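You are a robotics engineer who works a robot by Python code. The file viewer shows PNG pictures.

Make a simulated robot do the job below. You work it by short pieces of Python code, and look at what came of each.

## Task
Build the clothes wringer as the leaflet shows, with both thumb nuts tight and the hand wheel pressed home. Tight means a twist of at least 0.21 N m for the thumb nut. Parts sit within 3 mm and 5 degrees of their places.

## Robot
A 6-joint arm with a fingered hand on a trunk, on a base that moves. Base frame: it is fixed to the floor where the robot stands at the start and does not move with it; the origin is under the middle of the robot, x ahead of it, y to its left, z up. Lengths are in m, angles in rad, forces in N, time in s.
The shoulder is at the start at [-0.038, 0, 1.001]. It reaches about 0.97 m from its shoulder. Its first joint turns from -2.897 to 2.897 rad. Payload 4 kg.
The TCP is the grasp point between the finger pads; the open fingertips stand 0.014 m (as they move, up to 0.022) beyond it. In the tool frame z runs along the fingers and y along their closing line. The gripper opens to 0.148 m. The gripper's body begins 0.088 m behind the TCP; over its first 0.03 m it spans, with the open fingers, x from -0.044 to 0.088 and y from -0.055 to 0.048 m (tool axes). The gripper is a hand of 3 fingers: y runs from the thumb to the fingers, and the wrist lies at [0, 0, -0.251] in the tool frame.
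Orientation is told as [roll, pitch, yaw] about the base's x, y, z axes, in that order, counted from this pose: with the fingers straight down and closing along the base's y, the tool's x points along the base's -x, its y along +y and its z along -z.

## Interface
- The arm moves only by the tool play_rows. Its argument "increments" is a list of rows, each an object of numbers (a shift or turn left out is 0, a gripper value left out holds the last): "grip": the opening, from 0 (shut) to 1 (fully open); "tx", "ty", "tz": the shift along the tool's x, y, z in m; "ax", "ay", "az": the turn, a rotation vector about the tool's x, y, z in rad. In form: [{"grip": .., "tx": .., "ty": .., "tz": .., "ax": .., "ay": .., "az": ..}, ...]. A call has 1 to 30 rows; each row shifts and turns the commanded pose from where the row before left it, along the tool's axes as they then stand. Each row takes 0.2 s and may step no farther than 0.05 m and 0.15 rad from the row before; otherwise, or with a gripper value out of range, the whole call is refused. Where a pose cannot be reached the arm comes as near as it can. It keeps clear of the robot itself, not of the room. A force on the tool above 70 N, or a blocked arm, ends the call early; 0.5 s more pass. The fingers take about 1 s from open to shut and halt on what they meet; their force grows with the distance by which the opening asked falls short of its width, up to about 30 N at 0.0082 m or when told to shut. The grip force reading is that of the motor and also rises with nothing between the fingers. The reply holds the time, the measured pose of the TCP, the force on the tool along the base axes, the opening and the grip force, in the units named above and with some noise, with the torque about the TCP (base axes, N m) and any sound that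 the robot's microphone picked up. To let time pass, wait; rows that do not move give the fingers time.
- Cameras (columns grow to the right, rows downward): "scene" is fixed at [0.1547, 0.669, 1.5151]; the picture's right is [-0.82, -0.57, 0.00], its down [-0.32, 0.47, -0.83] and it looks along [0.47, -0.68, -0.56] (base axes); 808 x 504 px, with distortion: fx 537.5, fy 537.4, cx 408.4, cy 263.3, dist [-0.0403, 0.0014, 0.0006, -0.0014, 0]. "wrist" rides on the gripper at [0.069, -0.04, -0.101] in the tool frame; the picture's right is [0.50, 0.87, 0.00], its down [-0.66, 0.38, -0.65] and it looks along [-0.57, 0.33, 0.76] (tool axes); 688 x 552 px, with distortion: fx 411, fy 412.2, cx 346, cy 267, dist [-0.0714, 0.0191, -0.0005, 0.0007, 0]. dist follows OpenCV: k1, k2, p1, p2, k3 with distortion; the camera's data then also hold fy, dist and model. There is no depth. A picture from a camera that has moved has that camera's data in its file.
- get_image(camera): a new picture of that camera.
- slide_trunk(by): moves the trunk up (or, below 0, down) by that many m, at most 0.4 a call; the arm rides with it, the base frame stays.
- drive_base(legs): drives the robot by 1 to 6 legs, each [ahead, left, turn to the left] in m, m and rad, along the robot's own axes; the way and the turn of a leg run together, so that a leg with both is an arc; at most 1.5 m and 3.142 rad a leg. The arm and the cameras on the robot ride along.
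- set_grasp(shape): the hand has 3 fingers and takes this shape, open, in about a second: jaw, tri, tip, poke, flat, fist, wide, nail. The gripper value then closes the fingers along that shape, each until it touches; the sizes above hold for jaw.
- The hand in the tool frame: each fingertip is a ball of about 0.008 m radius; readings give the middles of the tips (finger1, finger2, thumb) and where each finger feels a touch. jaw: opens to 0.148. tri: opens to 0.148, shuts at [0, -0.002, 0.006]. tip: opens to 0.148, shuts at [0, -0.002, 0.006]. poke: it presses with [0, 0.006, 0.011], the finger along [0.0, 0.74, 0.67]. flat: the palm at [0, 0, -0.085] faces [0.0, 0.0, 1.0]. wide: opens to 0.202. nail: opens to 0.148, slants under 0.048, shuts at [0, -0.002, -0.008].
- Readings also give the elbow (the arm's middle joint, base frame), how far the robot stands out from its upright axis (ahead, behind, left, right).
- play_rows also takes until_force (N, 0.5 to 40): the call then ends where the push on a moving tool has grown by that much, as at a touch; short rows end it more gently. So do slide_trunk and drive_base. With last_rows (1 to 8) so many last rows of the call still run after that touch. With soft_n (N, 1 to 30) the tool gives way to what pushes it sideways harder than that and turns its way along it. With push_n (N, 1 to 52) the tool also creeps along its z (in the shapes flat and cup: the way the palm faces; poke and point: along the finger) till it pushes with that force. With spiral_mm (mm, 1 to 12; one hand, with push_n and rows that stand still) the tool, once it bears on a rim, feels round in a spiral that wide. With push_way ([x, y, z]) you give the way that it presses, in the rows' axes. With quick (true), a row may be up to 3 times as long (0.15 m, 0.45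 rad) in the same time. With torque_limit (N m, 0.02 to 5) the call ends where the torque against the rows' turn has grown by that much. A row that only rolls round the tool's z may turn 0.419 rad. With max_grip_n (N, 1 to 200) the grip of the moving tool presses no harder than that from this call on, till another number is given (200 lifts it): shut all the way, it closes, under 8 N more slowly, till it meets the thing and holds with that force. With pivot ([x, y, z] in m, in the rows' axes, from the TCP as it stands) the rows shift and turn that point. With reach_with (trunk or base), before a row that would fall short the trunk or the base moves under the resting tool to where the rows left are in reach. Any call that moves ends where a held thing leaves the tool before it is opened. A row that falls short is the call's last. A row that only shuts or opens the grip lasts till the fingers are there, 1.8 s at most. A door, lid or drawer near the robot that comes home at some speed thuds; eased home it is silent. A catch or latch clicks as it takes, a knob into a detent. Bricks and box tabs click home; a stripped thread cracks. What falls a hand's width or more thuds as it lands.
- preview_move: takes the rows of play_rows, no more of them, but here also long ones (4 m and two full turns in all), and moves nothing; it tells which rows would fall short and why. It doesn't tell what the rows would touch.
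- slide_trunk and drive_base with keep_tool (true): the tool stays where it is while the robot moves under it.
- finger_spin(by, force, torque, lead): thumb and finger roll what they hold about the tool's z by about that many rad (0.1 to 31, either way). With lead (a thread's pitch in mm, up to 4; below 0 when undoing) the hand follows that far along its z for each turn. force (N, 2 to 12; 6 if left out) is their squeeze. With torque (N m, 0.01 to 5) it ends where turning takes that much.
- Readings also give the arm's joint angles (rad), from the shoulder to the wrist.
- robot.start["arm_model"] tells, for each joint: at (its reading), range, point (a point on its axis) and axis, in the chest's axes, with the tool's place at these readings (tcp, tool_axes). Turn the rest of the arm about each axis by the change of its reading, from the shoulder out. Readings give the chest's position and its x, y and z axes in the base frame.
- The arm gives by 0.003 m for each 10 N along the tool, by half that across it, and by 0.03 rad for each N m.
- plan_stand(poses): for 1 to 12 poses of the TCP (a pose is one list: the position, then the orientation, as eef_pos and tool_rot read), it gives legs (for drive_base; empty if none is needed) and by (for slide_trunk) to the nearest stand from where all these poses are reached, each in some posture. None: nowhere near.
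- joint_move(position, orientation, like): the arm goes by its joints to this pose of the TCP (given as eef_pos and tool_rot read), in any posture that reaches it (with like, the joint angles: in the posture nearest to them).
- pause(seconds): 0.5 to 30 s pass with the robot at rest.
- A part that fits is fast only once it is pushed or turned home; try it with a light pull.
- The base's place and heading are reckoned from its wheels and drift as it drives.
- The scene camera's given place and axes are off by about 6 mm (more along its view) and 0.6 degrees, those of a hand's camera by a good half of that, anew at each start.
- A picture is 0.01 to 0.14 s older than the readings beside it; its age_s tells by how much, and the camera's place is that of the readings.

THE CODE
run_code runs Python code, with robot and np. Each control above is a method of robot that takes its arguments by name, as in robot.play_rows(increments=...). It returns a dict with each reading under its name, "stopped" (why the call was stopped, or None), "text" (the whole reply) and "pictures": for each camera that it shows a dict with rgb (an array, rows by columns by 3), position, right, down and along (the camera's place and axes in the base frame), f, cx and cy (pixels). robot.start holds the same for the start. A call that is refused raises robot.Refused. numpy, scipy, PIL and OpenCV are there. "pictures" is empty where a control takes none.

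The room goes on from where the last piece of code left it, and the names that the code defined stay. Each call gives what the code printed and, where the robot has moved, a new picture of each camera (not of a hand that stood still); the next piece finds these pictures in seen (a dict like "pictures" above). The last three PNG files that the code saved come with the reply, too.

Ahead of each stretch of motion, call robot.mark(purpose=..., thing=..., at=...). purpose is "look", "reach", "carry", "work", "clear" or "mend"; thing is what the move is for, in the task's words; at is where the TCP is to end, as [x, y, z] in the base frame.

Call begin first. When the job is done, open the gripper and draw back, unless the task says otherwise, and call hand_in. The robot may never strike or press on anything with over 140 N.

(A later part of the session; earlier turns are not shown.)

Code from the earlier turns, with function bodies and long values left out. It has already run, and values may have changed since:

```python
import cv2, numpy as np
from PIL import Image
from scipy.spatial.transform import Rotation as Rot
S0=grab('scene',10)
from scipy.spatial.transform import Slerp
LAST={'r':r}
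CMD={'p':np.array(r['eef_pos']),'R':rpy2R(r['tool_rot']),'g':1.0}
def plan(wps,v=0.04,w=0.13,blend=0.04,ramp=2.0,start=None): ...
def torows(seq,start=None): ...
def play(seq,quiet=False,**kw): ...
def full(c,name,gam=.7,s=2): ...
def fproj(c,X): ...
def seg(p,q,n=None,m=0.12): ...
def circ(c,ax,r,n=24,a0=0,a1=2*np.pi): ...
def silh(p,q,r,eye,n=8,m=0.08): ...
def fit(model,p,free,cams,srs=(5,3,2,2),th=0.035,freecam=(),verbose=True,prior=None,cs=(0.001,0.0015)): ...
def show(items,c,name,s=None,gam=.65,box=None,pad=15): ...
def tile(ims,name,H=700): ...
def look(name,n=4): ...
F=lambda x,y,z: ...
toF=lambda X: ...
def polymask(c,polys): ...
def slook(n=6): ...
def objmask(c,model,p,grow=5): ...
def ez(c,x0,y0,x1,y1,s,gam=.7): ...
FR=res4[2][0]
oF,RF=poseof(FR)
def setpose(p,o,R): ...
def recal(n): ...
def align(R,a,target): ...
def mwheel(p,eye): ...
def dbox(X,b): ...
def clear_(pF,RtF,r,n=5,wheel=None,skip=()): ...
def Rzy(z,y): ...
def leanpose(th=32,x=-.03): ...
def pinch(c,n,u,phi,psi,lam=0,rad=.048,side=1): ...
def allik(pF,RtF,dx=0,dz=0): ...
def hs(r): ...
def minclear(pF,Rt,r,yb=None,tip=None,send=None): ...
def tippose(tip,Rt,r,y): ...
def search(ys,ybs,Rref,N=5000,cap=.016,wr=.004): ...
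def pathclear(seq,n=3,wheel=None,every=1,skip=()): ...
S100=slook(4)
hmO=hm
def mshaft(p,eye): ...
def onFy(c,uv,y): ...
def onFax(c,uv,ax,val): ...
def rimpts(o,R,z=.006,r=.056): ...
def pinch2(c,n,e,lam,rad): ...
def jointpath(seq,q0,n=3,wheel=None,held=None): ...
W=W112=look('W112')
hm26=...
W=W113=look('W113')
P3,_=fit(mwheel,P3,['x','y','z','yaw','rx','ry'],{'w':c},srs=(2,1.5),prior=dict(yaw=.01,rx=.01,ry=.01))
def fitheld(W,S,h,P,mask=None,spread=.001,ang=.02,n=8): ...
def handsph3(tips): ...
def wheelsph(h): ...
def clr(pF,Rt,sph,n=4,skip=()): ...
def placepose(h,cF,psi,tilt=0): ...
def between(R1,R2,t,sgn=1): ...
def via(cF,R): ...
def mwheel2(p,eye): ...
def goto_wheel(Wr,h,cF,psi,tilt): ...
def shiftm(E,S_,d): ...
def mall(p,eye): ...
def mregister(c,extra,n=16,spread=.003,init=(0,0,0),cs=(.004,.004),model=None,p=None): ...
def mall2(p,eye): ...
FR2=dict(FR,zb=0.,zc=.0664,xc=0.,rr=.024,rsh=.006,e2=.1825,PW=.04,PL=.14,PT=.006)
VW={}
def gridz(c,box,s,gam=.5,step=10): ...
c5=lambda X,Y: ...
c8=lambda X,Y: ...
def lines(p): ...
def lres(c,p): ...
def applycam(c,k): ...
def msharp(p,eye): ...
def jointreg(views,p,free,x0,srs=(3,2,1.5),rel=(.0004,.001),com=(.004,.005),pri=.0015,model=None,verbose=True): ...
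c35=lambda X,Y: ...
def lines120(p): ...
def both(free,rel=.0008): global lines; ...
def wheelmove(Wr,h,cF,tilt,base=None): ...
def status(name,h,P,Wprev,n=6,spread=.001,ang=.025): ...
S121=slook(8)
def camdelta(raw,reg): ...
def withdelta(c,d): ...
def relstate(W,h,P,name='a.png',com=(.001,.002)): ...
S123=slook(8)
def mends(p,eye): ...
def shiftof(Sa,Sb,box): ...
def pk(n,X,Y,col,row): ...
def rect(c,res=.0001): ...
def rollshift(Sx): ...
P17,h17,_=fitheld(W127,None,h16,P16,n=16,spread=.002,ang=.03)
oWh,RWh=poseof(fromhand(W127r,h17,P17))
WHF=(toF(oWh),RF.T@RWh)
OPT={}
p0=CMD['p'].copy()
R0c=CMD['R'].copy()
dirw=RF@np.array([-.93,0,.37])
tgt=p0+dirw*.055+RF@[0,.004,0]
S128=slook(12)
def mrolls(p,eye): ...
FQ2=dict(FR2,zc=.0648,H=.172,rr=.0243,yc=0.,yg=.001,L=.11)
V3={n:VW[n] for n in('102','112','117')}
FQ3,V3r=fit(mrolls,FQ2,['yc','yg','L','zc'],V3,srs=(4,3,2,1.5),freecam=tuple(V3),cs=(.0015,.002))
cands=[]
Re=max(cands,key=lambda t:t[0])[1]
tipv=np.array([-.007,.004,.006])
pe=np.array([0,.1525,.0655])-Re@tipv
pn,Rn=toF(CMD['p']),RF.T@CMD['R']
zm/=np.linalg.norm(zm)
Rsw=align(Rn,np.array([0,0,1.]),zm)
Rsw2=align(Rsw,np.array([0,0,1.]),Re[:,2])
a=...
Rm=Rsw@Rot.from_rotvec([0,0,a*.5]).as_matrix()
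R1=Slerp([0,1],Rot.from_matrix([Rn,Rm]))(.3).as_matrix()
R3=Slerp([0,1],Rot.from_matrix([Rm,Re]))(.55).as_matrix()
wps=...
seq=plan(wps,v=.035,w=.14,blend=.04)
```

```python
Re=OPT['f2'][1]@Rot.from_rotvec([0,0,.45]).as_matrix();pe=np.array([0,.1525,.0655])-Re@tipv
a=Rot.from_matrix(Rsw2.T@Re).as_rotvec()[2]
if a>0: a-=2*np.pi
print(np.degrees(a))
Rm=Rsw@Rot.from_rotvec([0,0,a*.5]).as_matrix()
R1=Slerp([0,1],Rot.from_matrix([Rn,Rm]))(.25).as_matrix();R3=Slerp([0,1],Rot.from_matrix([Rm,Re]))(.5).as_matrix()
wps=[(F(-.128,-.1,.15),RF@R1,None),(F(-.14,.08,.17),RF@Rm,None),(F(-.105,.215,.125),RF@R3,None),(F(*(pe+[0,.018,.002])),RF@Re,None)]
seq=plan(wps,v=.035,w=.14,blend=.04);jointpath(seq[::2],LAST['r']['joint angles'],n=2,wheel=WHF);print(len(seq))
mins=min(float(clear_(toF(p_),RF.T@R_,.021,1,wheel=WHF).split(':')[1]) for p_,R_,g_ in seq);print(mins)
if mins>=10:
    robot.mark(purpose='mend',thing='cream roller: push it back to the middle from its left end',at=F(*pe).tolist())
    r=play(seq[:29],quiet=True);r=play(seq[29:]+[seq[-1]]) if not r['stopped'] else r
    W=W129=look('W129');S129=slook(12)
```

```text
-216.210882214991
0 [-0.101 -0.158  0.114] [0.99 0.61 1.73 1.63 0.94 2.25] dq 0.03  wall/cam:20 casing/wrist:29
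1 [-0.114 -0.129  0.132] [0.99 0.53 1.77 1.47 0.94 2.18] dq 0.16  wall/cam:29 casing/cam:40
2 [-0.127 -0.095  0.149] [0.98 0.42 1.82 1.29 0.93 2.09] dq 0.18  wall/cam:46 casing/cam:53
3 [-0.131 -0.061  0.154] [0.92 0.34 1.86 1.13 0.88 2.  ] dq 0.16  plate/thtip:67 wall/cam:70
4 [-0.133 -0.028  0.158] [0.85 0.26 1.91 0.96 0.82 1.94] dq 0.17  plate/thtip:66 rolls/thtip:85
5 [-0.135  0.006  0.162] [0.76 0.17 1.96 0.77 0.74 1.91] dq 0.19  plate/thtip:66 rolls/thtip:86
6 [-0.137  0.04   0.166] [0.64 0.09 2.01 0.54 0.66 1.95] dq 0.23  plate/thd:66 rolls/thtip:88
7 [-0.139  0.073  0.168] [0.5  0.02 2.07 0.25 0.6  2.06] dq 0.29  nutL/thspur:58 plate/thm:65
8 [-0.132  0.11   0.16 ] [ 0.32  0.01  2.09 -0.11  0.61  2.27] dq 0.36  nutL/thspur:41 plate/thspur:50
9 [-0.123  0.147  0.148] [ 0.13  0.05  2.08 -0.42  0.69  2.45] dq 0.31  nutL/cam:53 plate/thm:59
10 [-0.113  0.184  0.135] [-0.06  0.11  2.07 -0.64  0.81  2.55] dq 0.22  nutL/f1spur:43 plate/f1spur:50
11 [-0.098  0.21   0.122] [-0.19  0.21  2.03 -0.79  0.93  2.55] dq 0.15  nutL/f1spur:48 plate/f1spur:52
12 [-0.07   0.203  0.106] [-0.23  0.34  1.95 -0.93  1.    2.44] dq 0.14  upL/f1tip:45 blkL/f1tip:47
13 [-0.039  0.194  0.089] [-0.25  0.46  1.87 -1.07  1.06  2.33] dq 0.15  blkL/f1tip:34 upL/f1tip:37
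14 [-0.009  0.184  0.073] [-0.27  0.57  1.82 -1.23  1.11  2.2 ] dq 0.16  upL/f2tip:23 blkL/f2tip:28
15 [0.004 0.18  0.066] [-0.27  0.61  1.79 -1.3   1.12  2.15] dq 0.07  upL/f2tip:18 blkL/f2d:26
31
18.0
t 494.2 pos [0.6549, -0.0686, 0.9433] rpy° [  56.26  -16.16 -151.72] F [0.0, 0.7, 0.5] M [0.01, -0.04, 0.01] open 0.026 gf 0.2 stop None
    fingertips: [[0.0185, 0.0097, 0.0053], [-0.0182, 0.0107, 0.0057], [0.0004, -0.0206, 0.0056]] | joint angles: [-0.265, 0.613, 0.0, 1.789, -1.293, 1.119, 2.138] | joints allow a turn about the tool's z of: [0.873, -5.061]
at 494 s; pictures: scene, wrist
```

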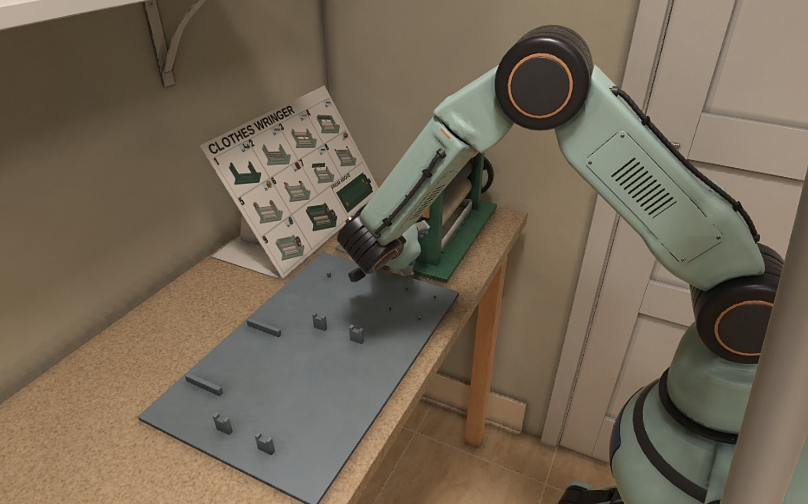

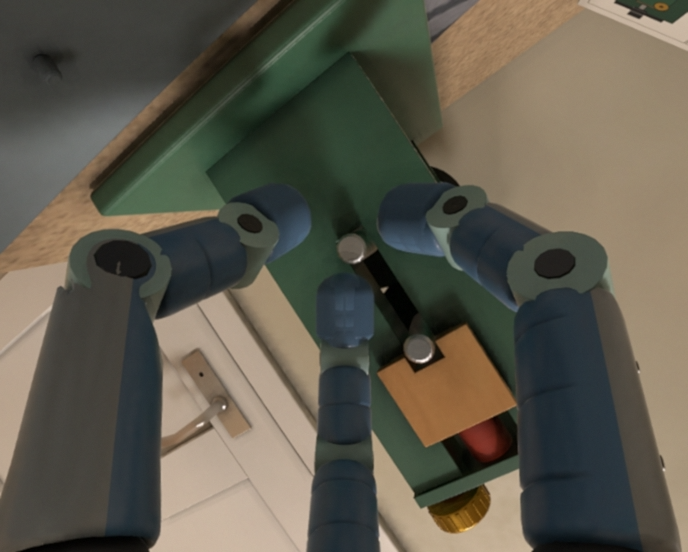

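```python
hm18=polymask(W,[[(0,552),(52,290),(64,250),(100,226),(150,230),(212,210),(240,188),(285,180),(312,200),(312,232),(275,266),(240,292),(160,320),(166,370),(164,552)],[(688,552),(618,295),(612,255),(575,226),(525,215),(478,183),(410,178),(375,200),(375,240),(430,258),(470,285),(510,315),(515,470),(520,552)],[(314,272),(376,272),(380,552),(305,552)]])
def mleft(p,eye):
    Ao,B,H,zc=[p[k] for k in 'Ao B H zc'.split()]
    E=[seg((k*B,Ao,0),(k*B,Ao,H),50,.02) for k in(1,-1)]+[seg((-B,Ao,0),(B,Ao,0),20,.05),seg((-.04,.14,H),(.04,.14,H),16,.05),seg((-.04,.14,H+.006),(.04,.14,H+.006),16,.05)]
    E+=[circ((0,p['ec'],zc),(0,1,0),.0056,24),circ((0,p['eg'],zc+.0485),(0,1,0),.0056,24)]
    return E,[('b',(-.021,.113,.109),(.021,.1429,.1525))]
PLf=dict(FR,zc=.065,H=.1725,ec=.145,eg=.1455)
k=mregister(W129,hm18,n=10,spread=.002,init=(0,0,0),cs=(.003,.003),model=mleft,p=PLf)
PLf2,cc=fit(mleft,PLf,['zc','ec','eg'],{'c':k},srs=(3,2,1.5),freecam=('c',),cs=(.001,.002),prior=dict(zc=.001,ec=.002,eg=.002))
W129r=applycam(W129,cc['c']);W129r['mask']=hm18
a=show([(mleft,PLf2)],W129r,'a.png',box=(180,30,560,540),s=2.4)
Xe=onFax(W129r,(351.5,248.5),1,.145);print('end centre',Xe,'tool',toF(W129r['tool'][0]),'shut f2 tip',toF(W129r['tool'][0]+W129r['tool'][1]@tipv))
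```

```text
[(88, [0.7, -1.1, 0.5]), (84, [-0.4, -1.5, -0.6]), (83, [-0.4, -1.5, -0.6]), (83, [-0.4, -1.5, -0.6])]

   {'c': (112, 0.22)} [ 0.1  0.   0.5  2.3 -0.3 -0.9]
tool shift (frame mm) [ 0.5 -0.9  0.3] rot° [ 0.23 -0.18 -0.18]
zc=0.0648±0.1, ec=0.1460±0.4, eg=0.1447±0.4
   {'c': (111, 0.16)} [-0.   0.   0.1  0.5 -0.  -0.1]
end centre [-0.0005  0.145   0.0653] tool [0.0056 0.1785 0.066 ] shut f2 tip [0.0015 0.1695 0.0678]
at 494 s; pictures: a.png
```

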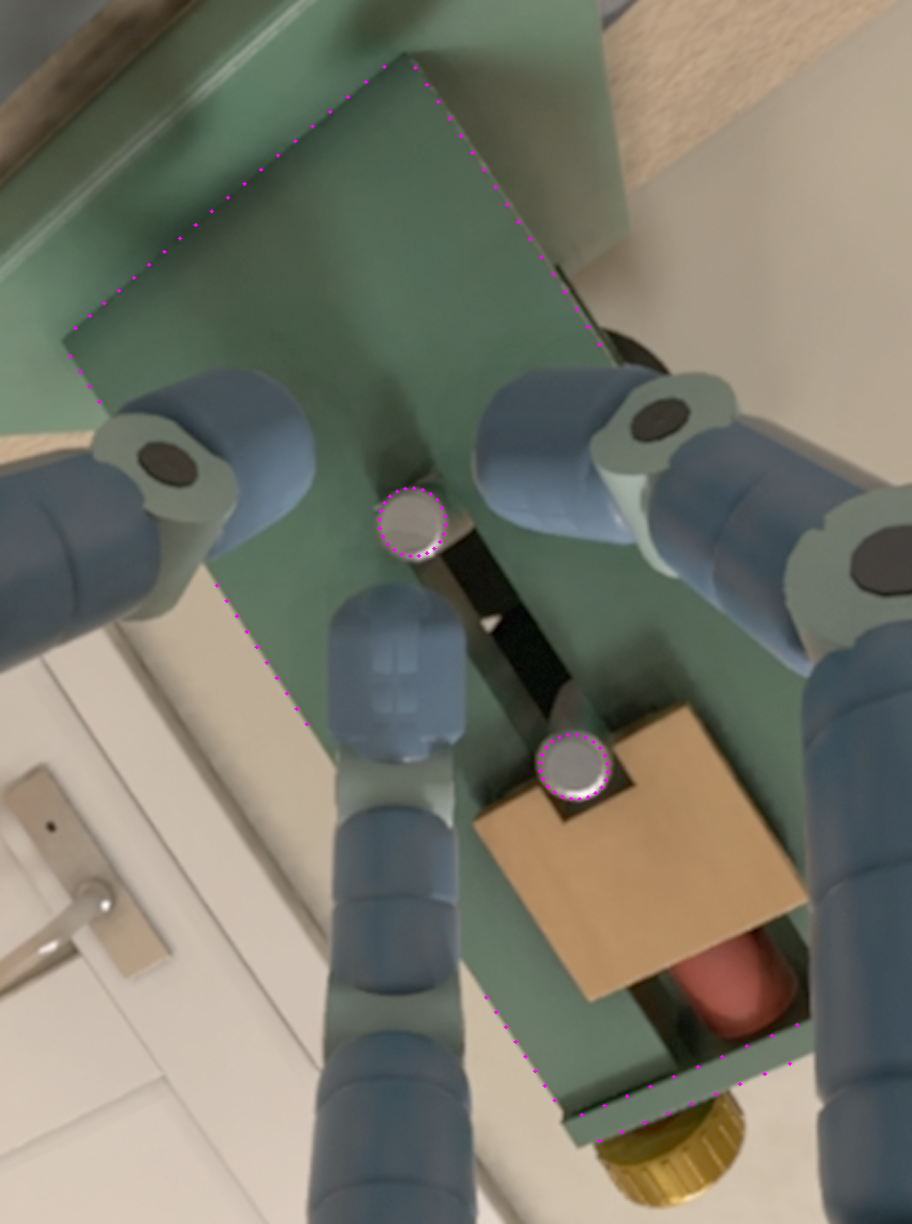

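```python
p0=CMD['p'].copy();p1=p0+RF@[-.0018,-.010,-.0028]
seq=[(p0+(p1-p0)*t,CMD['R'],0.0) for t in(.25,.55,.8,1.0)]
r=play(seq)
r=play(plan([(p1+RF@[0,-.014,0],None,None)],v=.0016,ramp=0),until_force=6)
W=W130=look('W130');S130=slook(12)
DELL=camdelta(W129,W129r)
def tipF(W):
    k=withdelta(W,DELL);return [toF(k['tool'][0]+k['tool'][1]@np.array(t)).round(4) for t in W['tips']]
print(tipF(W130))
def wheelshift(Sx,ref):
    uv=fproj(ref,np.array([F(-.05,-.174,.066),F(-.05,-.175,.066)]));d=uv[1]-uv[0]
    x0,y0,x1,y1=488,158,499,192;g=lambda S_:cv2.GaussianBlur(S_['rgb'].astype(np.float32).mean(2),(0,0),.7)
    A,B=g(ref),g(Sx);best=[]
    for t in np.arange(-3,7,.1):
        Bw=cv2.warpAffine(B,np.float32([[1,0,-t*d[0]],[0,1,-t*d[1]]]),B.shape[::-1],flags=cv2.INTER_CUBIC);a,b=A[y0:y1,x0:x1].ravel(),Bw[y0:y1,x0:x1].ravel();best.append((np.corrcoef(a,b)[0,1],t))
    c,t=max(best);print('wheel moved right by %.1f mm (corr %.3f)'%(t,c))
wheelshift(S130,S129)
```

```text
t 495.5 pos [0.6532, -0.0781, 0.9393] rpy° [  56.26  -16.16 -151.83] F [-0.4, 1.0, -0.2] M [0.01, 0.02, 0.0] open 0.0 gf 22.5 stop None
    fingertips: [[0.0061, 0.0043, 0.0076], [-0.0068, 0.0044, 0.0062], [0.0005, -0.0069, 0.0069]] | joint angles: [-0.248, 0.614, 0.0, 1.799, -1.311, 1.105, 2.149] | joints allow a turn about the tool's z of: [0.873, -5.061]
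t 497.6 pos [0.6547, -0.0851, 0.9392] rpy° [  56.26  -16.16 -151.83] F [-0.4, 1.3, 0.0] M [0.0, 0.03, 0.0] open 0.0 gf 29.6 stop stopped in row 8: the force on the tool changed by as much as was asked; the commanded pose now lies on the row's line, as far along as the tool got
    fingertips: [[0.0052, 0.0032, 0.0054], [-0.004, 0.0029, 0.0062], [0.0001, -0.0048, 0.0045]] | joint angles: [-0.234, 0.611, 0.0, 1.801, -1.319, 1.096, 2.147] | joints allow a turn about the tool's z of: [0.873, -5.061] | stopped in row 8: the force on the tool changed by as much as was asked; the commanded pose now lies on the row's line, as far along as the tool got
[array([0.0095, 0.1583, 0.0605]), array([0.001 , 0.1549, 0.0623]), array([0.0015, 0.1612, 0.056 ])]
wheel moved right by 0.1 mm (corr 1.000)
at 498 s; pictures: scene, wrist
```

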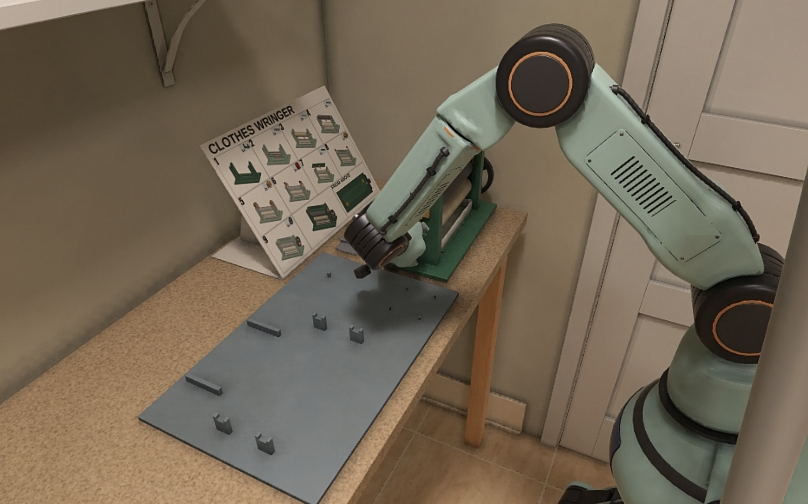

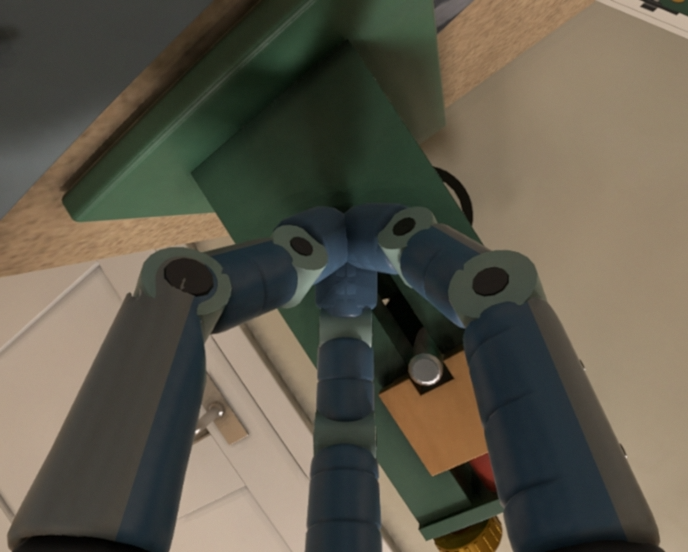

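```python
p0=CMD['p'].copy()
r=play(plan([(p0+RF@[-.0008,-.0002,.0018],None,None),(p0+RF@[-.0008,-.006,.0018],None,None)],v=.0012,ramp=0,blend=.0003)+[(p0+RF@[-.0008,-.006,.0018],CMD['R'],0.0)]*3)
W=W131=look('W131');S131=slook(12);print(tipF(W131));wheelshift(S131,S129)
```

```text
t 499.6 pos [0.6552, -0.0902, 0.9411] rpy° [  56.26  -16.16 -151.72] F [-2.0, 9.4, -1.1] M [-0.04, -0.02, -0.03] open 0.0 gf 30.0 stop None
    mean force: [-1.7, 9.17, -0.93] | fingertips: [[0.006, 0.0035, 0.0068], [-0.004, 0.0029, 0.0062], [0.0004, -0.0052, 0.0047]] | joint angles: [-0.225, 0.607, 0.0, 1.805, -1.325, 1.089, 2.142] | joints allow a turn about the tool's z of: [0.873, -5.061]
[array([0.0103, 0.1522, 0.0612]), array([0.0009, 0.1499, 0.0638]), array([0.0015, 0.1563, 0.057 ])]
wheel moved right by 3.1 mm (corr 0.999)
at 500 s; pictures: scene, wrist
```

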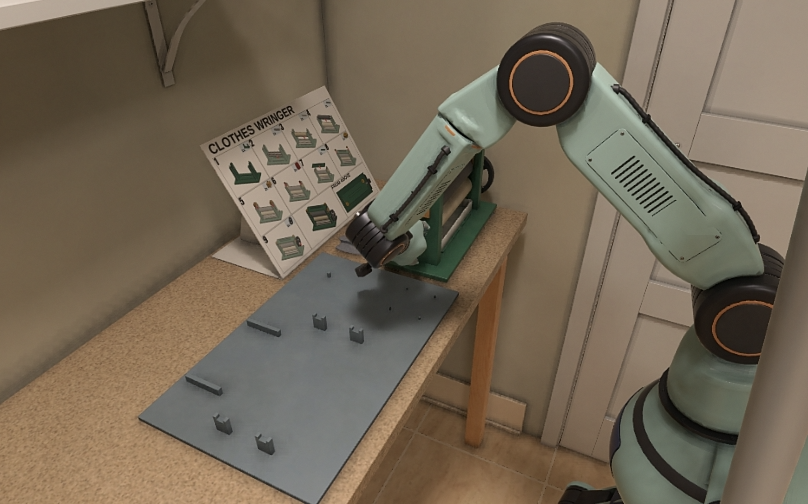

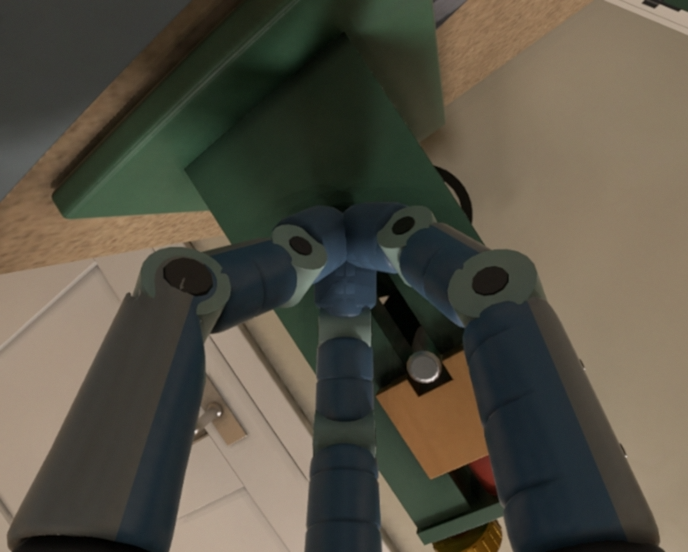

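```python
hm0=polymask(W,[[(0,552),(128,290),(138,262),(165,242),(215,244),(268,228),(300,205),(345,200),(395,198),(440,212),(490,240),(535,258),(548,300),(665,552),(495,552),(462,380),(458,325),(410,288),(382,280),(382,552),(305,552),(312,290),(275,305),(215,345),(170,552)]])
def mleft2(p,eye):
    E,S_=mleft(p,eye);return E[:-2]+[E[-1]],S_
for nm,Wx in(('130',W130),('131',W131)):
    k=withdelta(Wx,DELL);k['mask']=hm0
    _,cc=fit(mleft2,PLf2,[],{'c':k},srs=(4,2.5,1.5),freecam=('c',),cs=(.001,.002),verbose=False)
    Pq,cc=fit(mleft2,PLf2,['eg'],{'c':cc['c']},srs=(3,2,1.5),freecam=('c',),cs=(.001,.002),prior=dict(eg=.003))
show([(mleft2,Pq)],cc['c'],'a.png',box=(170,20,560,550),s=2.2);
tile([ez(Sx,455,150,500,205,14,.55) for Sx in(S121,S129,S131)],'b.png',770)
```

```text
eg=0.1445±0.4
   {'c': (90, 0.21)} [-0.1 -0.  -0.1 -0.3  0.3  0.5]
eg=0.1458±0.4
   {'c': (81, 0.15)} [-0.   0.1  0.  -0.   0.2  0.2]
at 500 s; pictures: a.png, b.png
```

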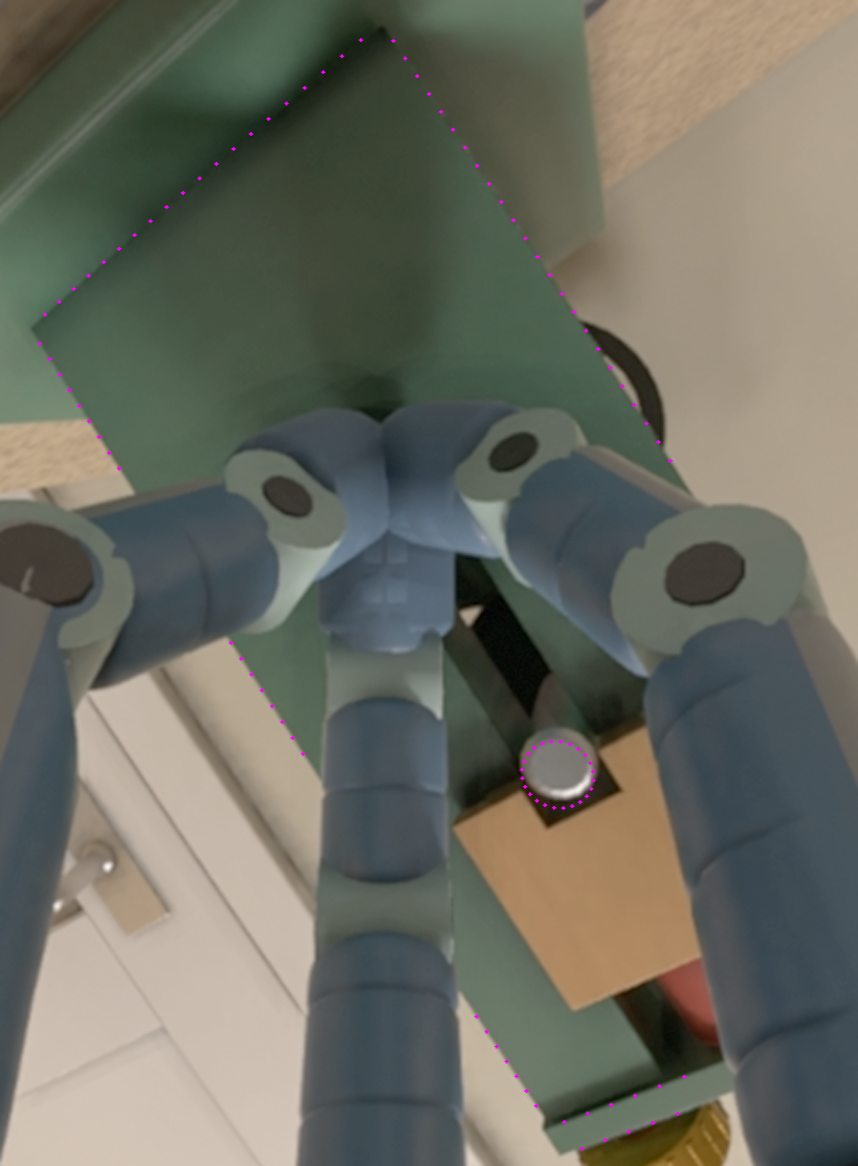

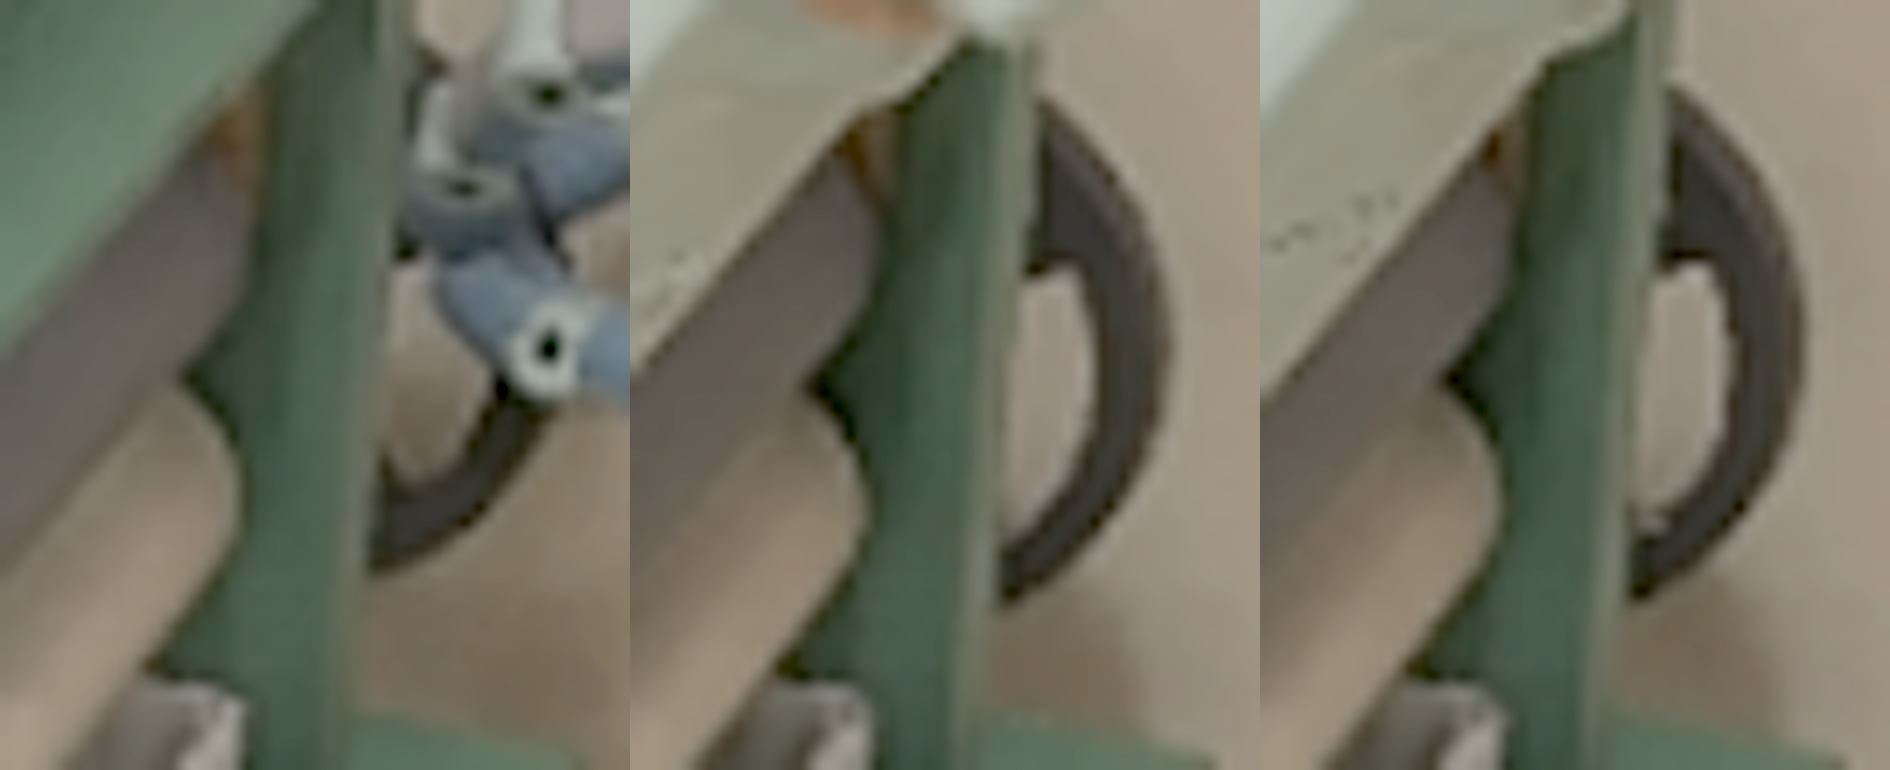

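```python
def endshift(Sx,ref):
    out=[]
    for lab,box,X in(('cream',(469,177,474,190),(-.02,-.11,.066)),('grey',(470,166,475,176),(-.02,-.11,.114))):
        uv=fproj(ref,np.array([F(*X),F(*(np.array(X)+[0,.001,0]))]));d=uv[1]-uv[0];x0,y0,x1,y1=box
        g=lambda S_:cv2.GaussianBlur((S_['rgb'][...,0].astype(np.float32)+3)/(S_['rgb'][...,1].astype(np.float32)+3),(0,0),.6)
        g=lambda S_:cv2.GaussianBlur(S_['rgb'][...,0].astype(np.float32),(0,0),.6)
        A,B=g(ref),g(Sx);best=[]
        for t in np.arange(-5,6,.1):
            Bw=cv2.warpAffine(B,np.float32([[1,0,-t*d[0]],[0,1,-t*d[1]]]),B.shape[::-1],flags=cv2.INTER_CUBIC);best.append((np.corrcoef(A[y0:y1,x0:x1].ravel(),Bw[y0:y1,x0:x1].ravel())[0,1],t))
        c,t=max(best);out.append((lab,round(t,1),round(c,3)))
    print(out)
for Sx in(S123,S128,S129,S131): endshift(Sx,S121)
k=withdelta(W131,DELL);k['mask']=hm0
for e0 in(.1415,.143):
    Pq,cc=fit(mleft2,dict(PLf2,eg=e0),['eg'],{'c':k},srs=(3,2,1.5),freecam=('c',),cs=(.001,.002),prior=dict(eg=.003))
```

```text
[('cream', np.float64(-0.1), np.float64(1.0)), ('grey', np.float64(-0.1), np.float64(0.999))]
[('cream', np.float64(3.0), np.float64(0.997)), ('grey', np.float64(1.8), np.float64(0.997))]
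[('cream', np.float64(3.2), np.float64(0.996)), ('grey', np.float64(1.4), np.float64(0.99))]
[('cream', np.float64(0.1), np.float64(0.997)), ('grey', np.float64(-0.6), np.float64(0.993))]
eg=0.1398±0.4
   {'c': (74, 0.17)} [ 0.1  0.8  0.3  0.4  1.1 -0.1]
eg=0.1422±0.3
   {'c': (84, 0.15)} [ 0.1  0.8  0.4  0.7  1.1 -0.1]
at 500 s; pictures: none, as the robot has not moved
```

```python
pn,Rn=toF(CMD['p']),RF.T@CMD['R']
zf=np.array([.12,-.15,-.98]);zf/=np.linalg.norm(zf);Rf=align(Rn,np.array([0,0,1.]),zf)
camdir=lambda R:(R@[.069,-.04,0])
best=min(np.radians(np.arange(-120,120,5)),key=lambda s:np.linalg.norm(camdir(Rf@Rot.from_rotvec([0,0,s]).as_matrix())[:2]/.08-np.array([-.62,.78])));Rf=Rf@Rot.from_rotvec([0,0,best]).as_matrix();print(np.degrees(best))
pf=np.array([-.21,.19,.21])
wps=[(F(*(pn+[-.004,.04,.018])),CMD['R'],0.1),(F(-.1,.235,.15),RF@Slerp([0,1],Rot.from_matrix([Rn,Rf]))(.55).as_matrix(),.6),(F(*pf),RF@Rf,1.0)]
seq=plan(wps,v=.025,w=.13,blend=.03);jointpath(seq,LAST['r']['joint angles'],n=2,wheel=WHF)
mins=min(float(clear_(toF(p_),RF.T@R_,.008+.074*g_,1,wheel=WHF).split(':')[1]) for p_,R_,g_ in seq[2:]);print(mins)
if mins>=10:
    robot.mark(purpose='clear',thing='finished wringer',at=F(*pf).tolist())
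    r=play(seq+[seq[-1]]*2)
    W=W132=look('W132');S132=slook(12)
    Image.fromarray(ez(S132,370,110,520,295,7,.65)).save('a.png');full(W132,'b.png')
```

```text
-70.0
0 [0.001 0.163 0.066] [-0.23  0.6   1.81 -1.32  1.1   2.14] dq 0.01  upL/f2tip:8 blkL/f2m:18
1 [-0.     0.177  0.072] [-0.26  0.59  1.81 -1.3   1.12  2.14] dq 0.03  upL/f2tip:20 blkL/f2d:27
2 [-0.006  0.195  0.082] [-0.3   0.57  1.83 -1.27  1.14  2.13] dq 0.04  blkL/f2tip:34 upL/f2tip:36
3 [-0.019  0.204  0.093] [-0.31  0.48  1.91 -1.27  1.07  2.03] dq 0.1  blkL/f2tip:35 upL/f2tip:41
4 [-0.034  0.21   0.103] [-0.3   0.39  2.   -1.26  0.99  1.93] dq 0.11  blkL/f2tip:41 upL/f2tip:41
5 [-0.049  0.216  0.114] [-0.3   0.3   2.07 -1.23  0.92  1.79] dq 0.13  upL/f2tip:44 blkL/f2tip:48
6 [-0.064  0.221  0.125] [-0.28  0.21  2.13 -1.18  0.85  1.63] dq 0.16  upL/f2tip:50 nutL/f2tip:54
7 [-0.08   0.227  0.136] [-0.27  0.13  2.17 -1.1   0.79  1.45] dq 0.19  nutL/f2tip:54 upL/f2tip:56
8 [-0.096  0.231  0.146] [-0.24  0.05  2.21 -1.    0.74  1.22] dq 0.22  nutL/f2tip:57 plate/f2tip:60
9 [-0.113  0.229  0.157] [-0.19 -0.03  2.24 -0.86  0.69  0.96] dq 0.26  nutL/f2tip:61 plate/f2tip:65
10 [-0.133  0.222  0.168] [-0.12 -0.1   2.26 -0.7   0.67  0.66] dq 0.3  nutL/f2tip:68 plate/f2tip:72
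11 [-0.153  0.213  0.179] [-0.04 -0.16  2.26 -0.51  0.67  0.34] dq 0.33  nutL/f2tip:76 plate/f2tip:82
12 [-0.173  0.205  0.19 ] [ 0.05 -0.21  2.26 -0.34  0.71  0.02] dq 0.32  nutL/f2tip:87 plate/f2tip:94
13 [-0.192  0.197  0.2  ] [ 0.14 -0.25  2.24 -0.19  0.78 -0.27] dq 0.29  nutL/f2tip:99 upL/f2tip:106
14 [-0.205  0.192  0.207] [ 0.19 -0.26  2.23 -0.12  0.84 -0.44] dq 0.16  nutL/f2tip:106 upL/f2tip:113
15 [-0.21  0.19  0.21] [ 0.22 -0.27  2.22 -0.09  0.86 -0.5 ] dq 0.06  nutL/f2tip:109 upL/f2tip:116
34.0
t 503.4 pos [0.4397, -0.0927, 1.0864] rpy° [  5.61 -10.31 -70.65] F [0.3, -0.5, 0.2] M [0.01, -0.03, 0.01] open 0.1479 gf 0.1 stop None
    mean force: [-0.49, 0.11, 0.58] | fingertips: [[0.0714, 0.0418, 0.0069], [-0.0717, 0.0413, 0.0063], [-0.0004, -0.0828, 0.0056]] | joint angles: [0.216, -0.274, 0.0, 2.225, -0.093, 0.862, -0.503] | joints allow a turn about the tool's z of: [3.491, -2.443]
at 503 s; pictures: scene, wrist, a.png, b.png
```

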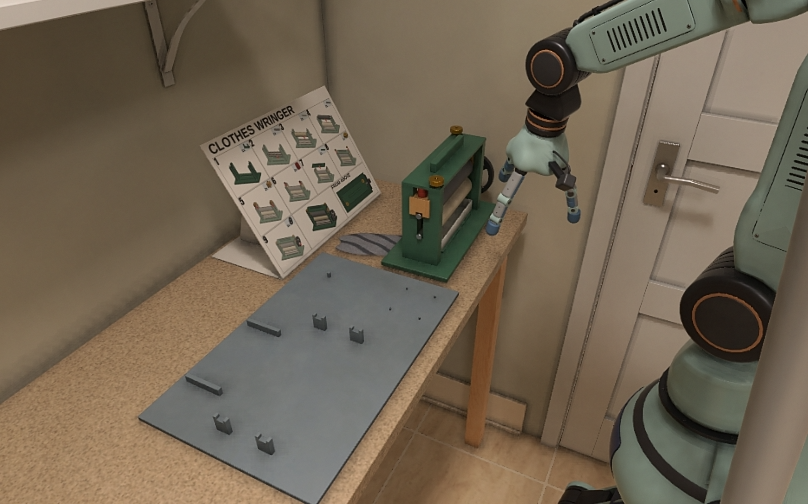

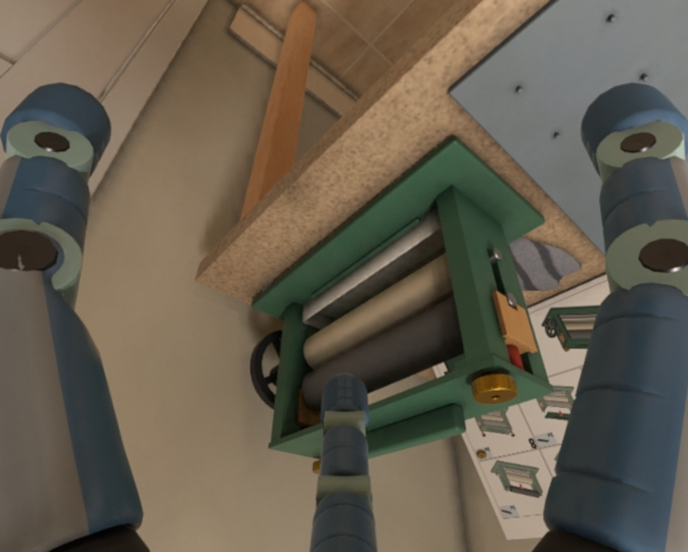

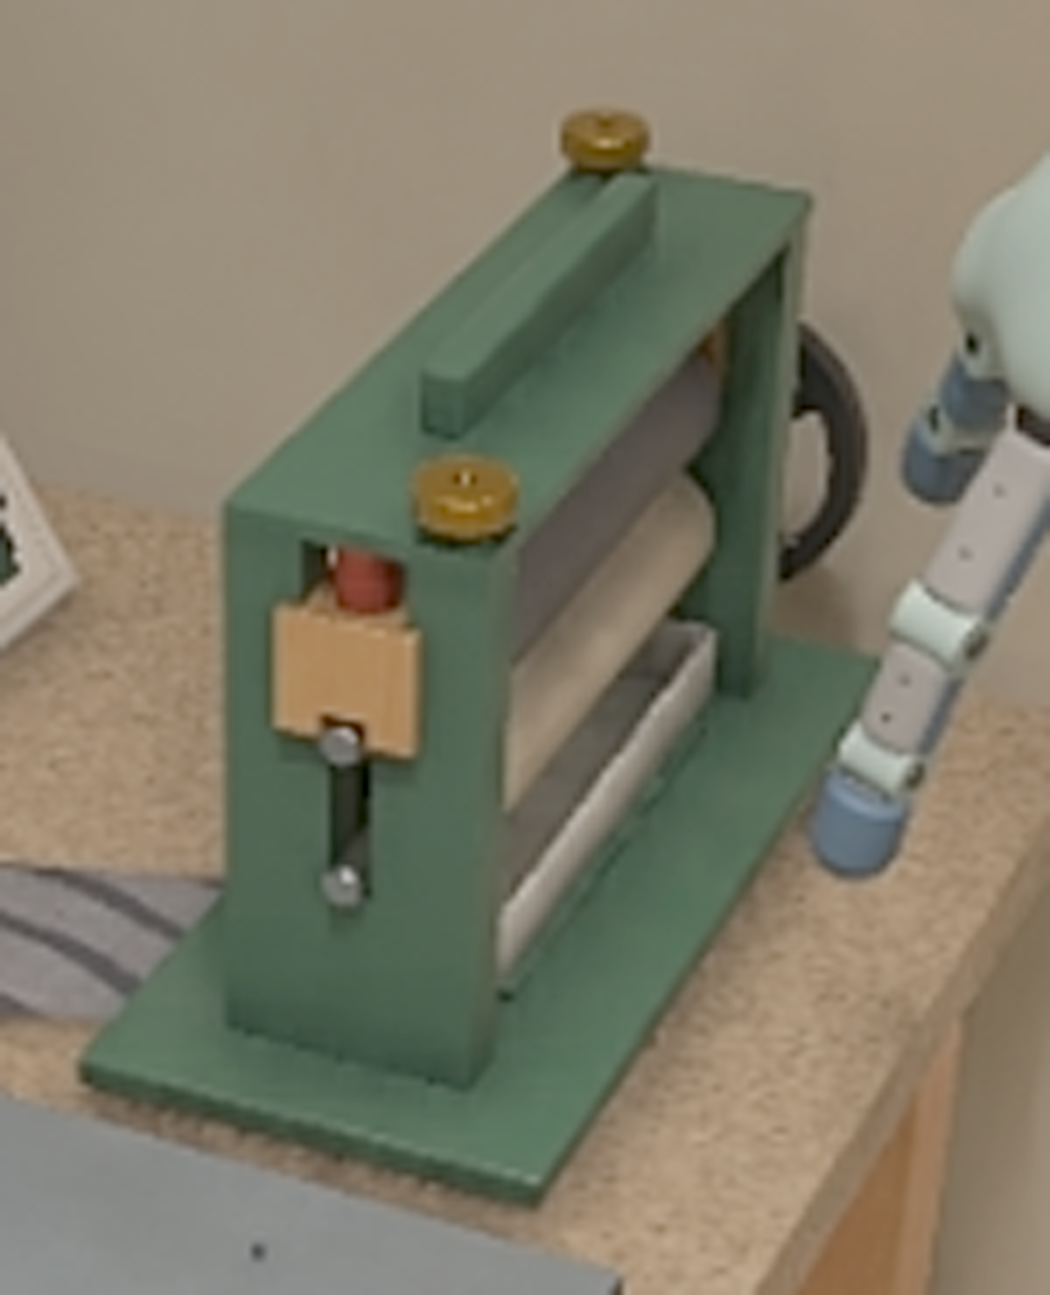

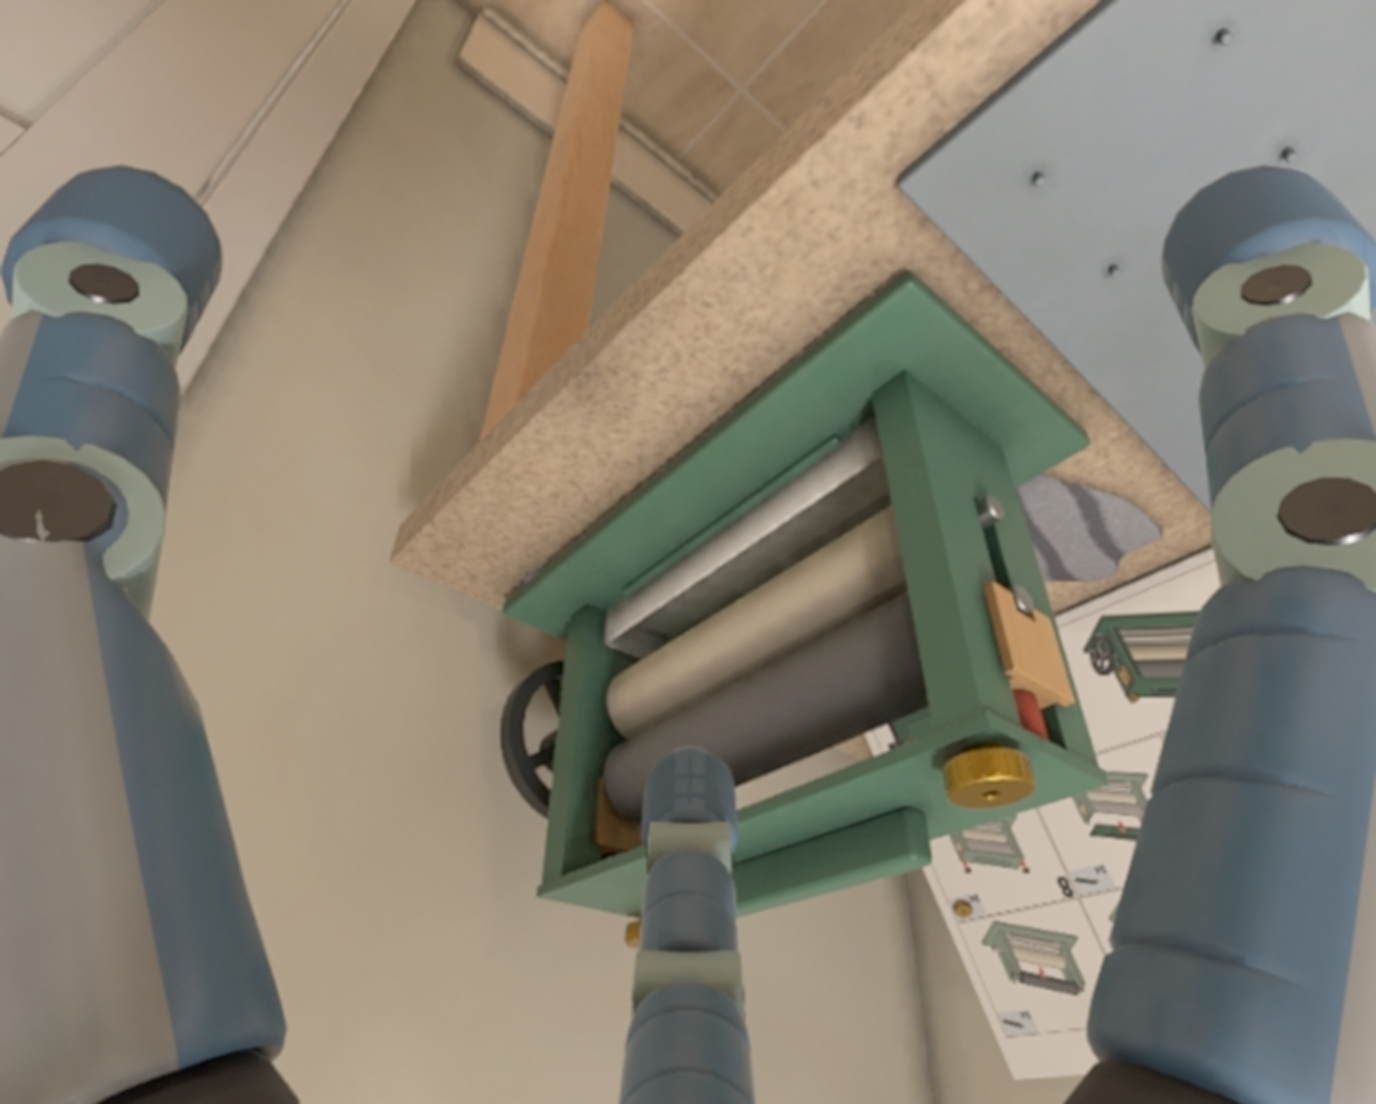

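```python
rollshift(S132);endshift(S132,S121);wheelshift(S132,S128)
for nm,box in(('left block',(411,196,429,211)),('left buffer',(418,188,427,197)),('left nut',(430,175,443,188)),('right nut',(451,126,462,135)),('tray end',(463,199,472,209)),('leaflet',(230,110,340,230))):
    print(nm,shiftof(S100,S132,box))
print('leaflet since start',shiftof(S0,S132,(230,110,340,230)),'cloth',shiftof(S0,S132,(338,234,380,254)))
c=dict(S132);k=mregister(W132,hmO,n=6,spread=.002,cs=(.003,.003),model=mall2,p=FQ2)
Pf=setpose(P17,F(0,-.1647,.0648),RWh);k2=dict(k);k2['mask']=objmask(k,mall2,FQ2,1)|hmO
tile([ez(S100,395,120,505,260,6,.62),ez(S132,395,120,505,260,6,.62),show([(mwheel,Pf)],k2,None,box=(235,300,335,430),s=7)],'a.png',840)
```

```text
[('cream', [-0.1, 0.0], 0.2), ('grey', [0.0, 0.1], 0.2)]
[('cream', np.float64(0.1), np.float64(1.0)), ('grey', np.float64(0.1), np.float64(0.999))]
wheel moved right by 2.1 mm (corr 0.988)
left block [-0.2  0.2]
left buffer [0. 0.]
left nut [0. 0.]
right nut [0. 0.]
tray end [0. 0.]
leaflet [0. 0.]
leaflet since start [0. 0.] cloth [0. 0.]
[(307, [-0.8, 0.2, -1.1]), (306, [-0.9, 0.2, -1.1]), (306, [-1.0, 0.2, -1.1]), (306, [-1.0, 0.2, -1.1])]

   {'c': (373, 0.25)} [-0.3  0.1 -0.2 -0.3 -0.9  0.2]
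tool shift (frame mm) [-0.8  0.2 -1. ] rot° [-0.04 -0.27 -0.04]
at 503 s; pictures: a.png
```

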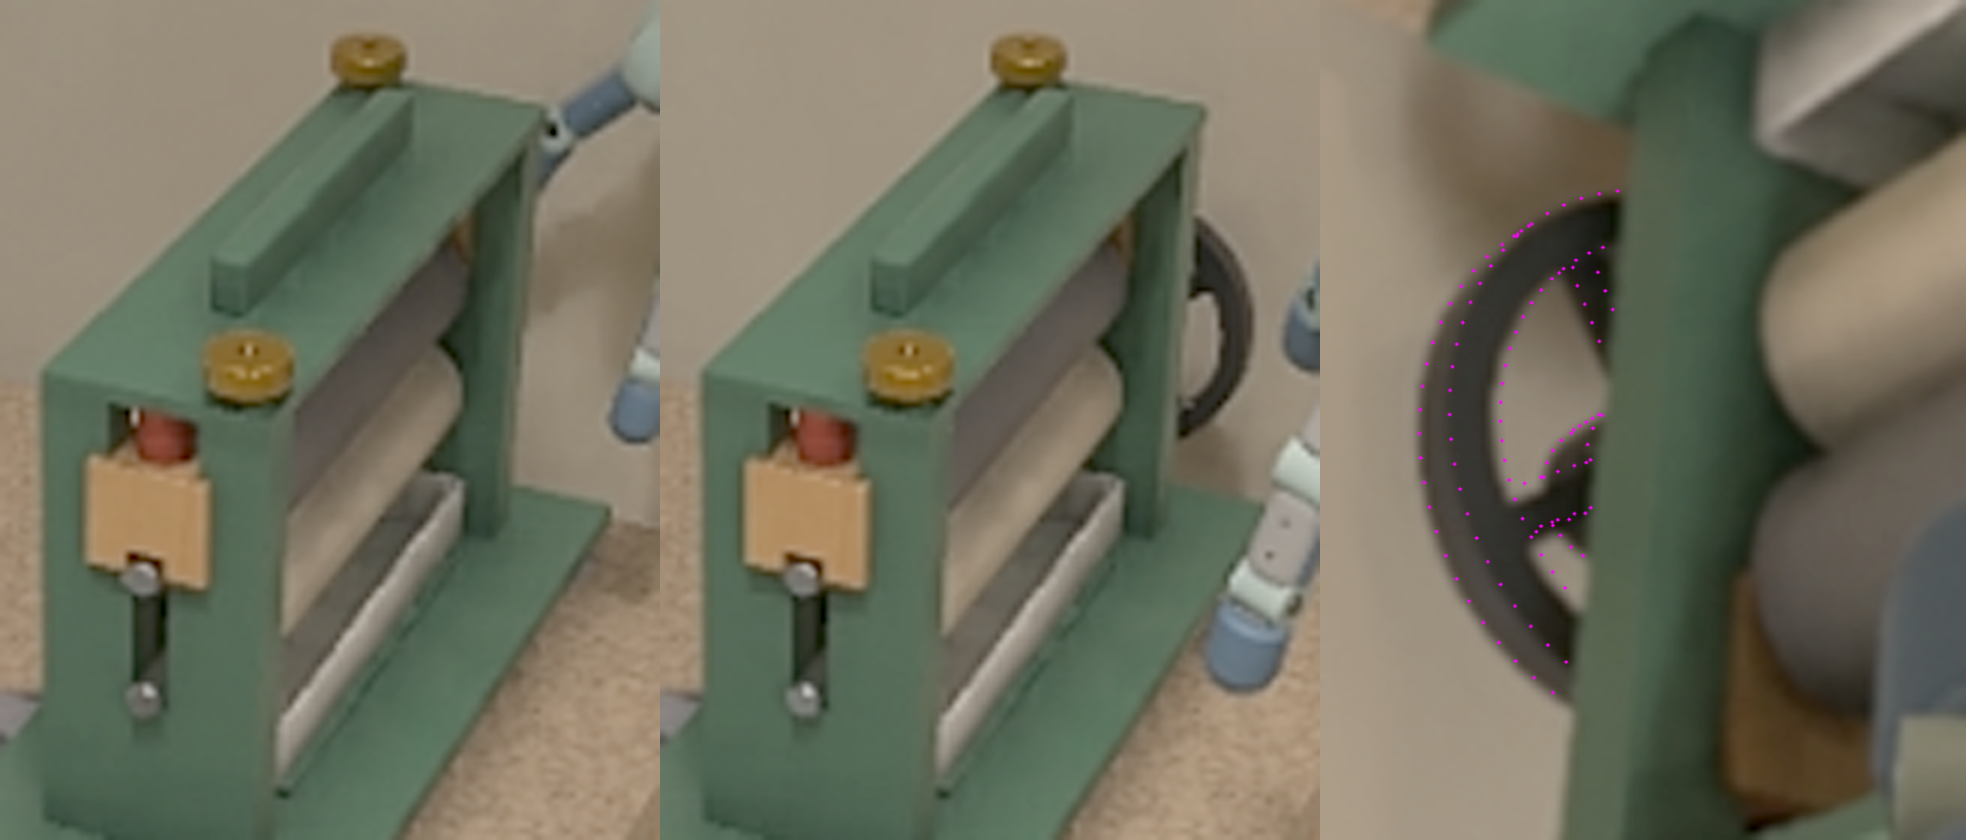

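Request:
hand_in()

```text
Handed in.
```

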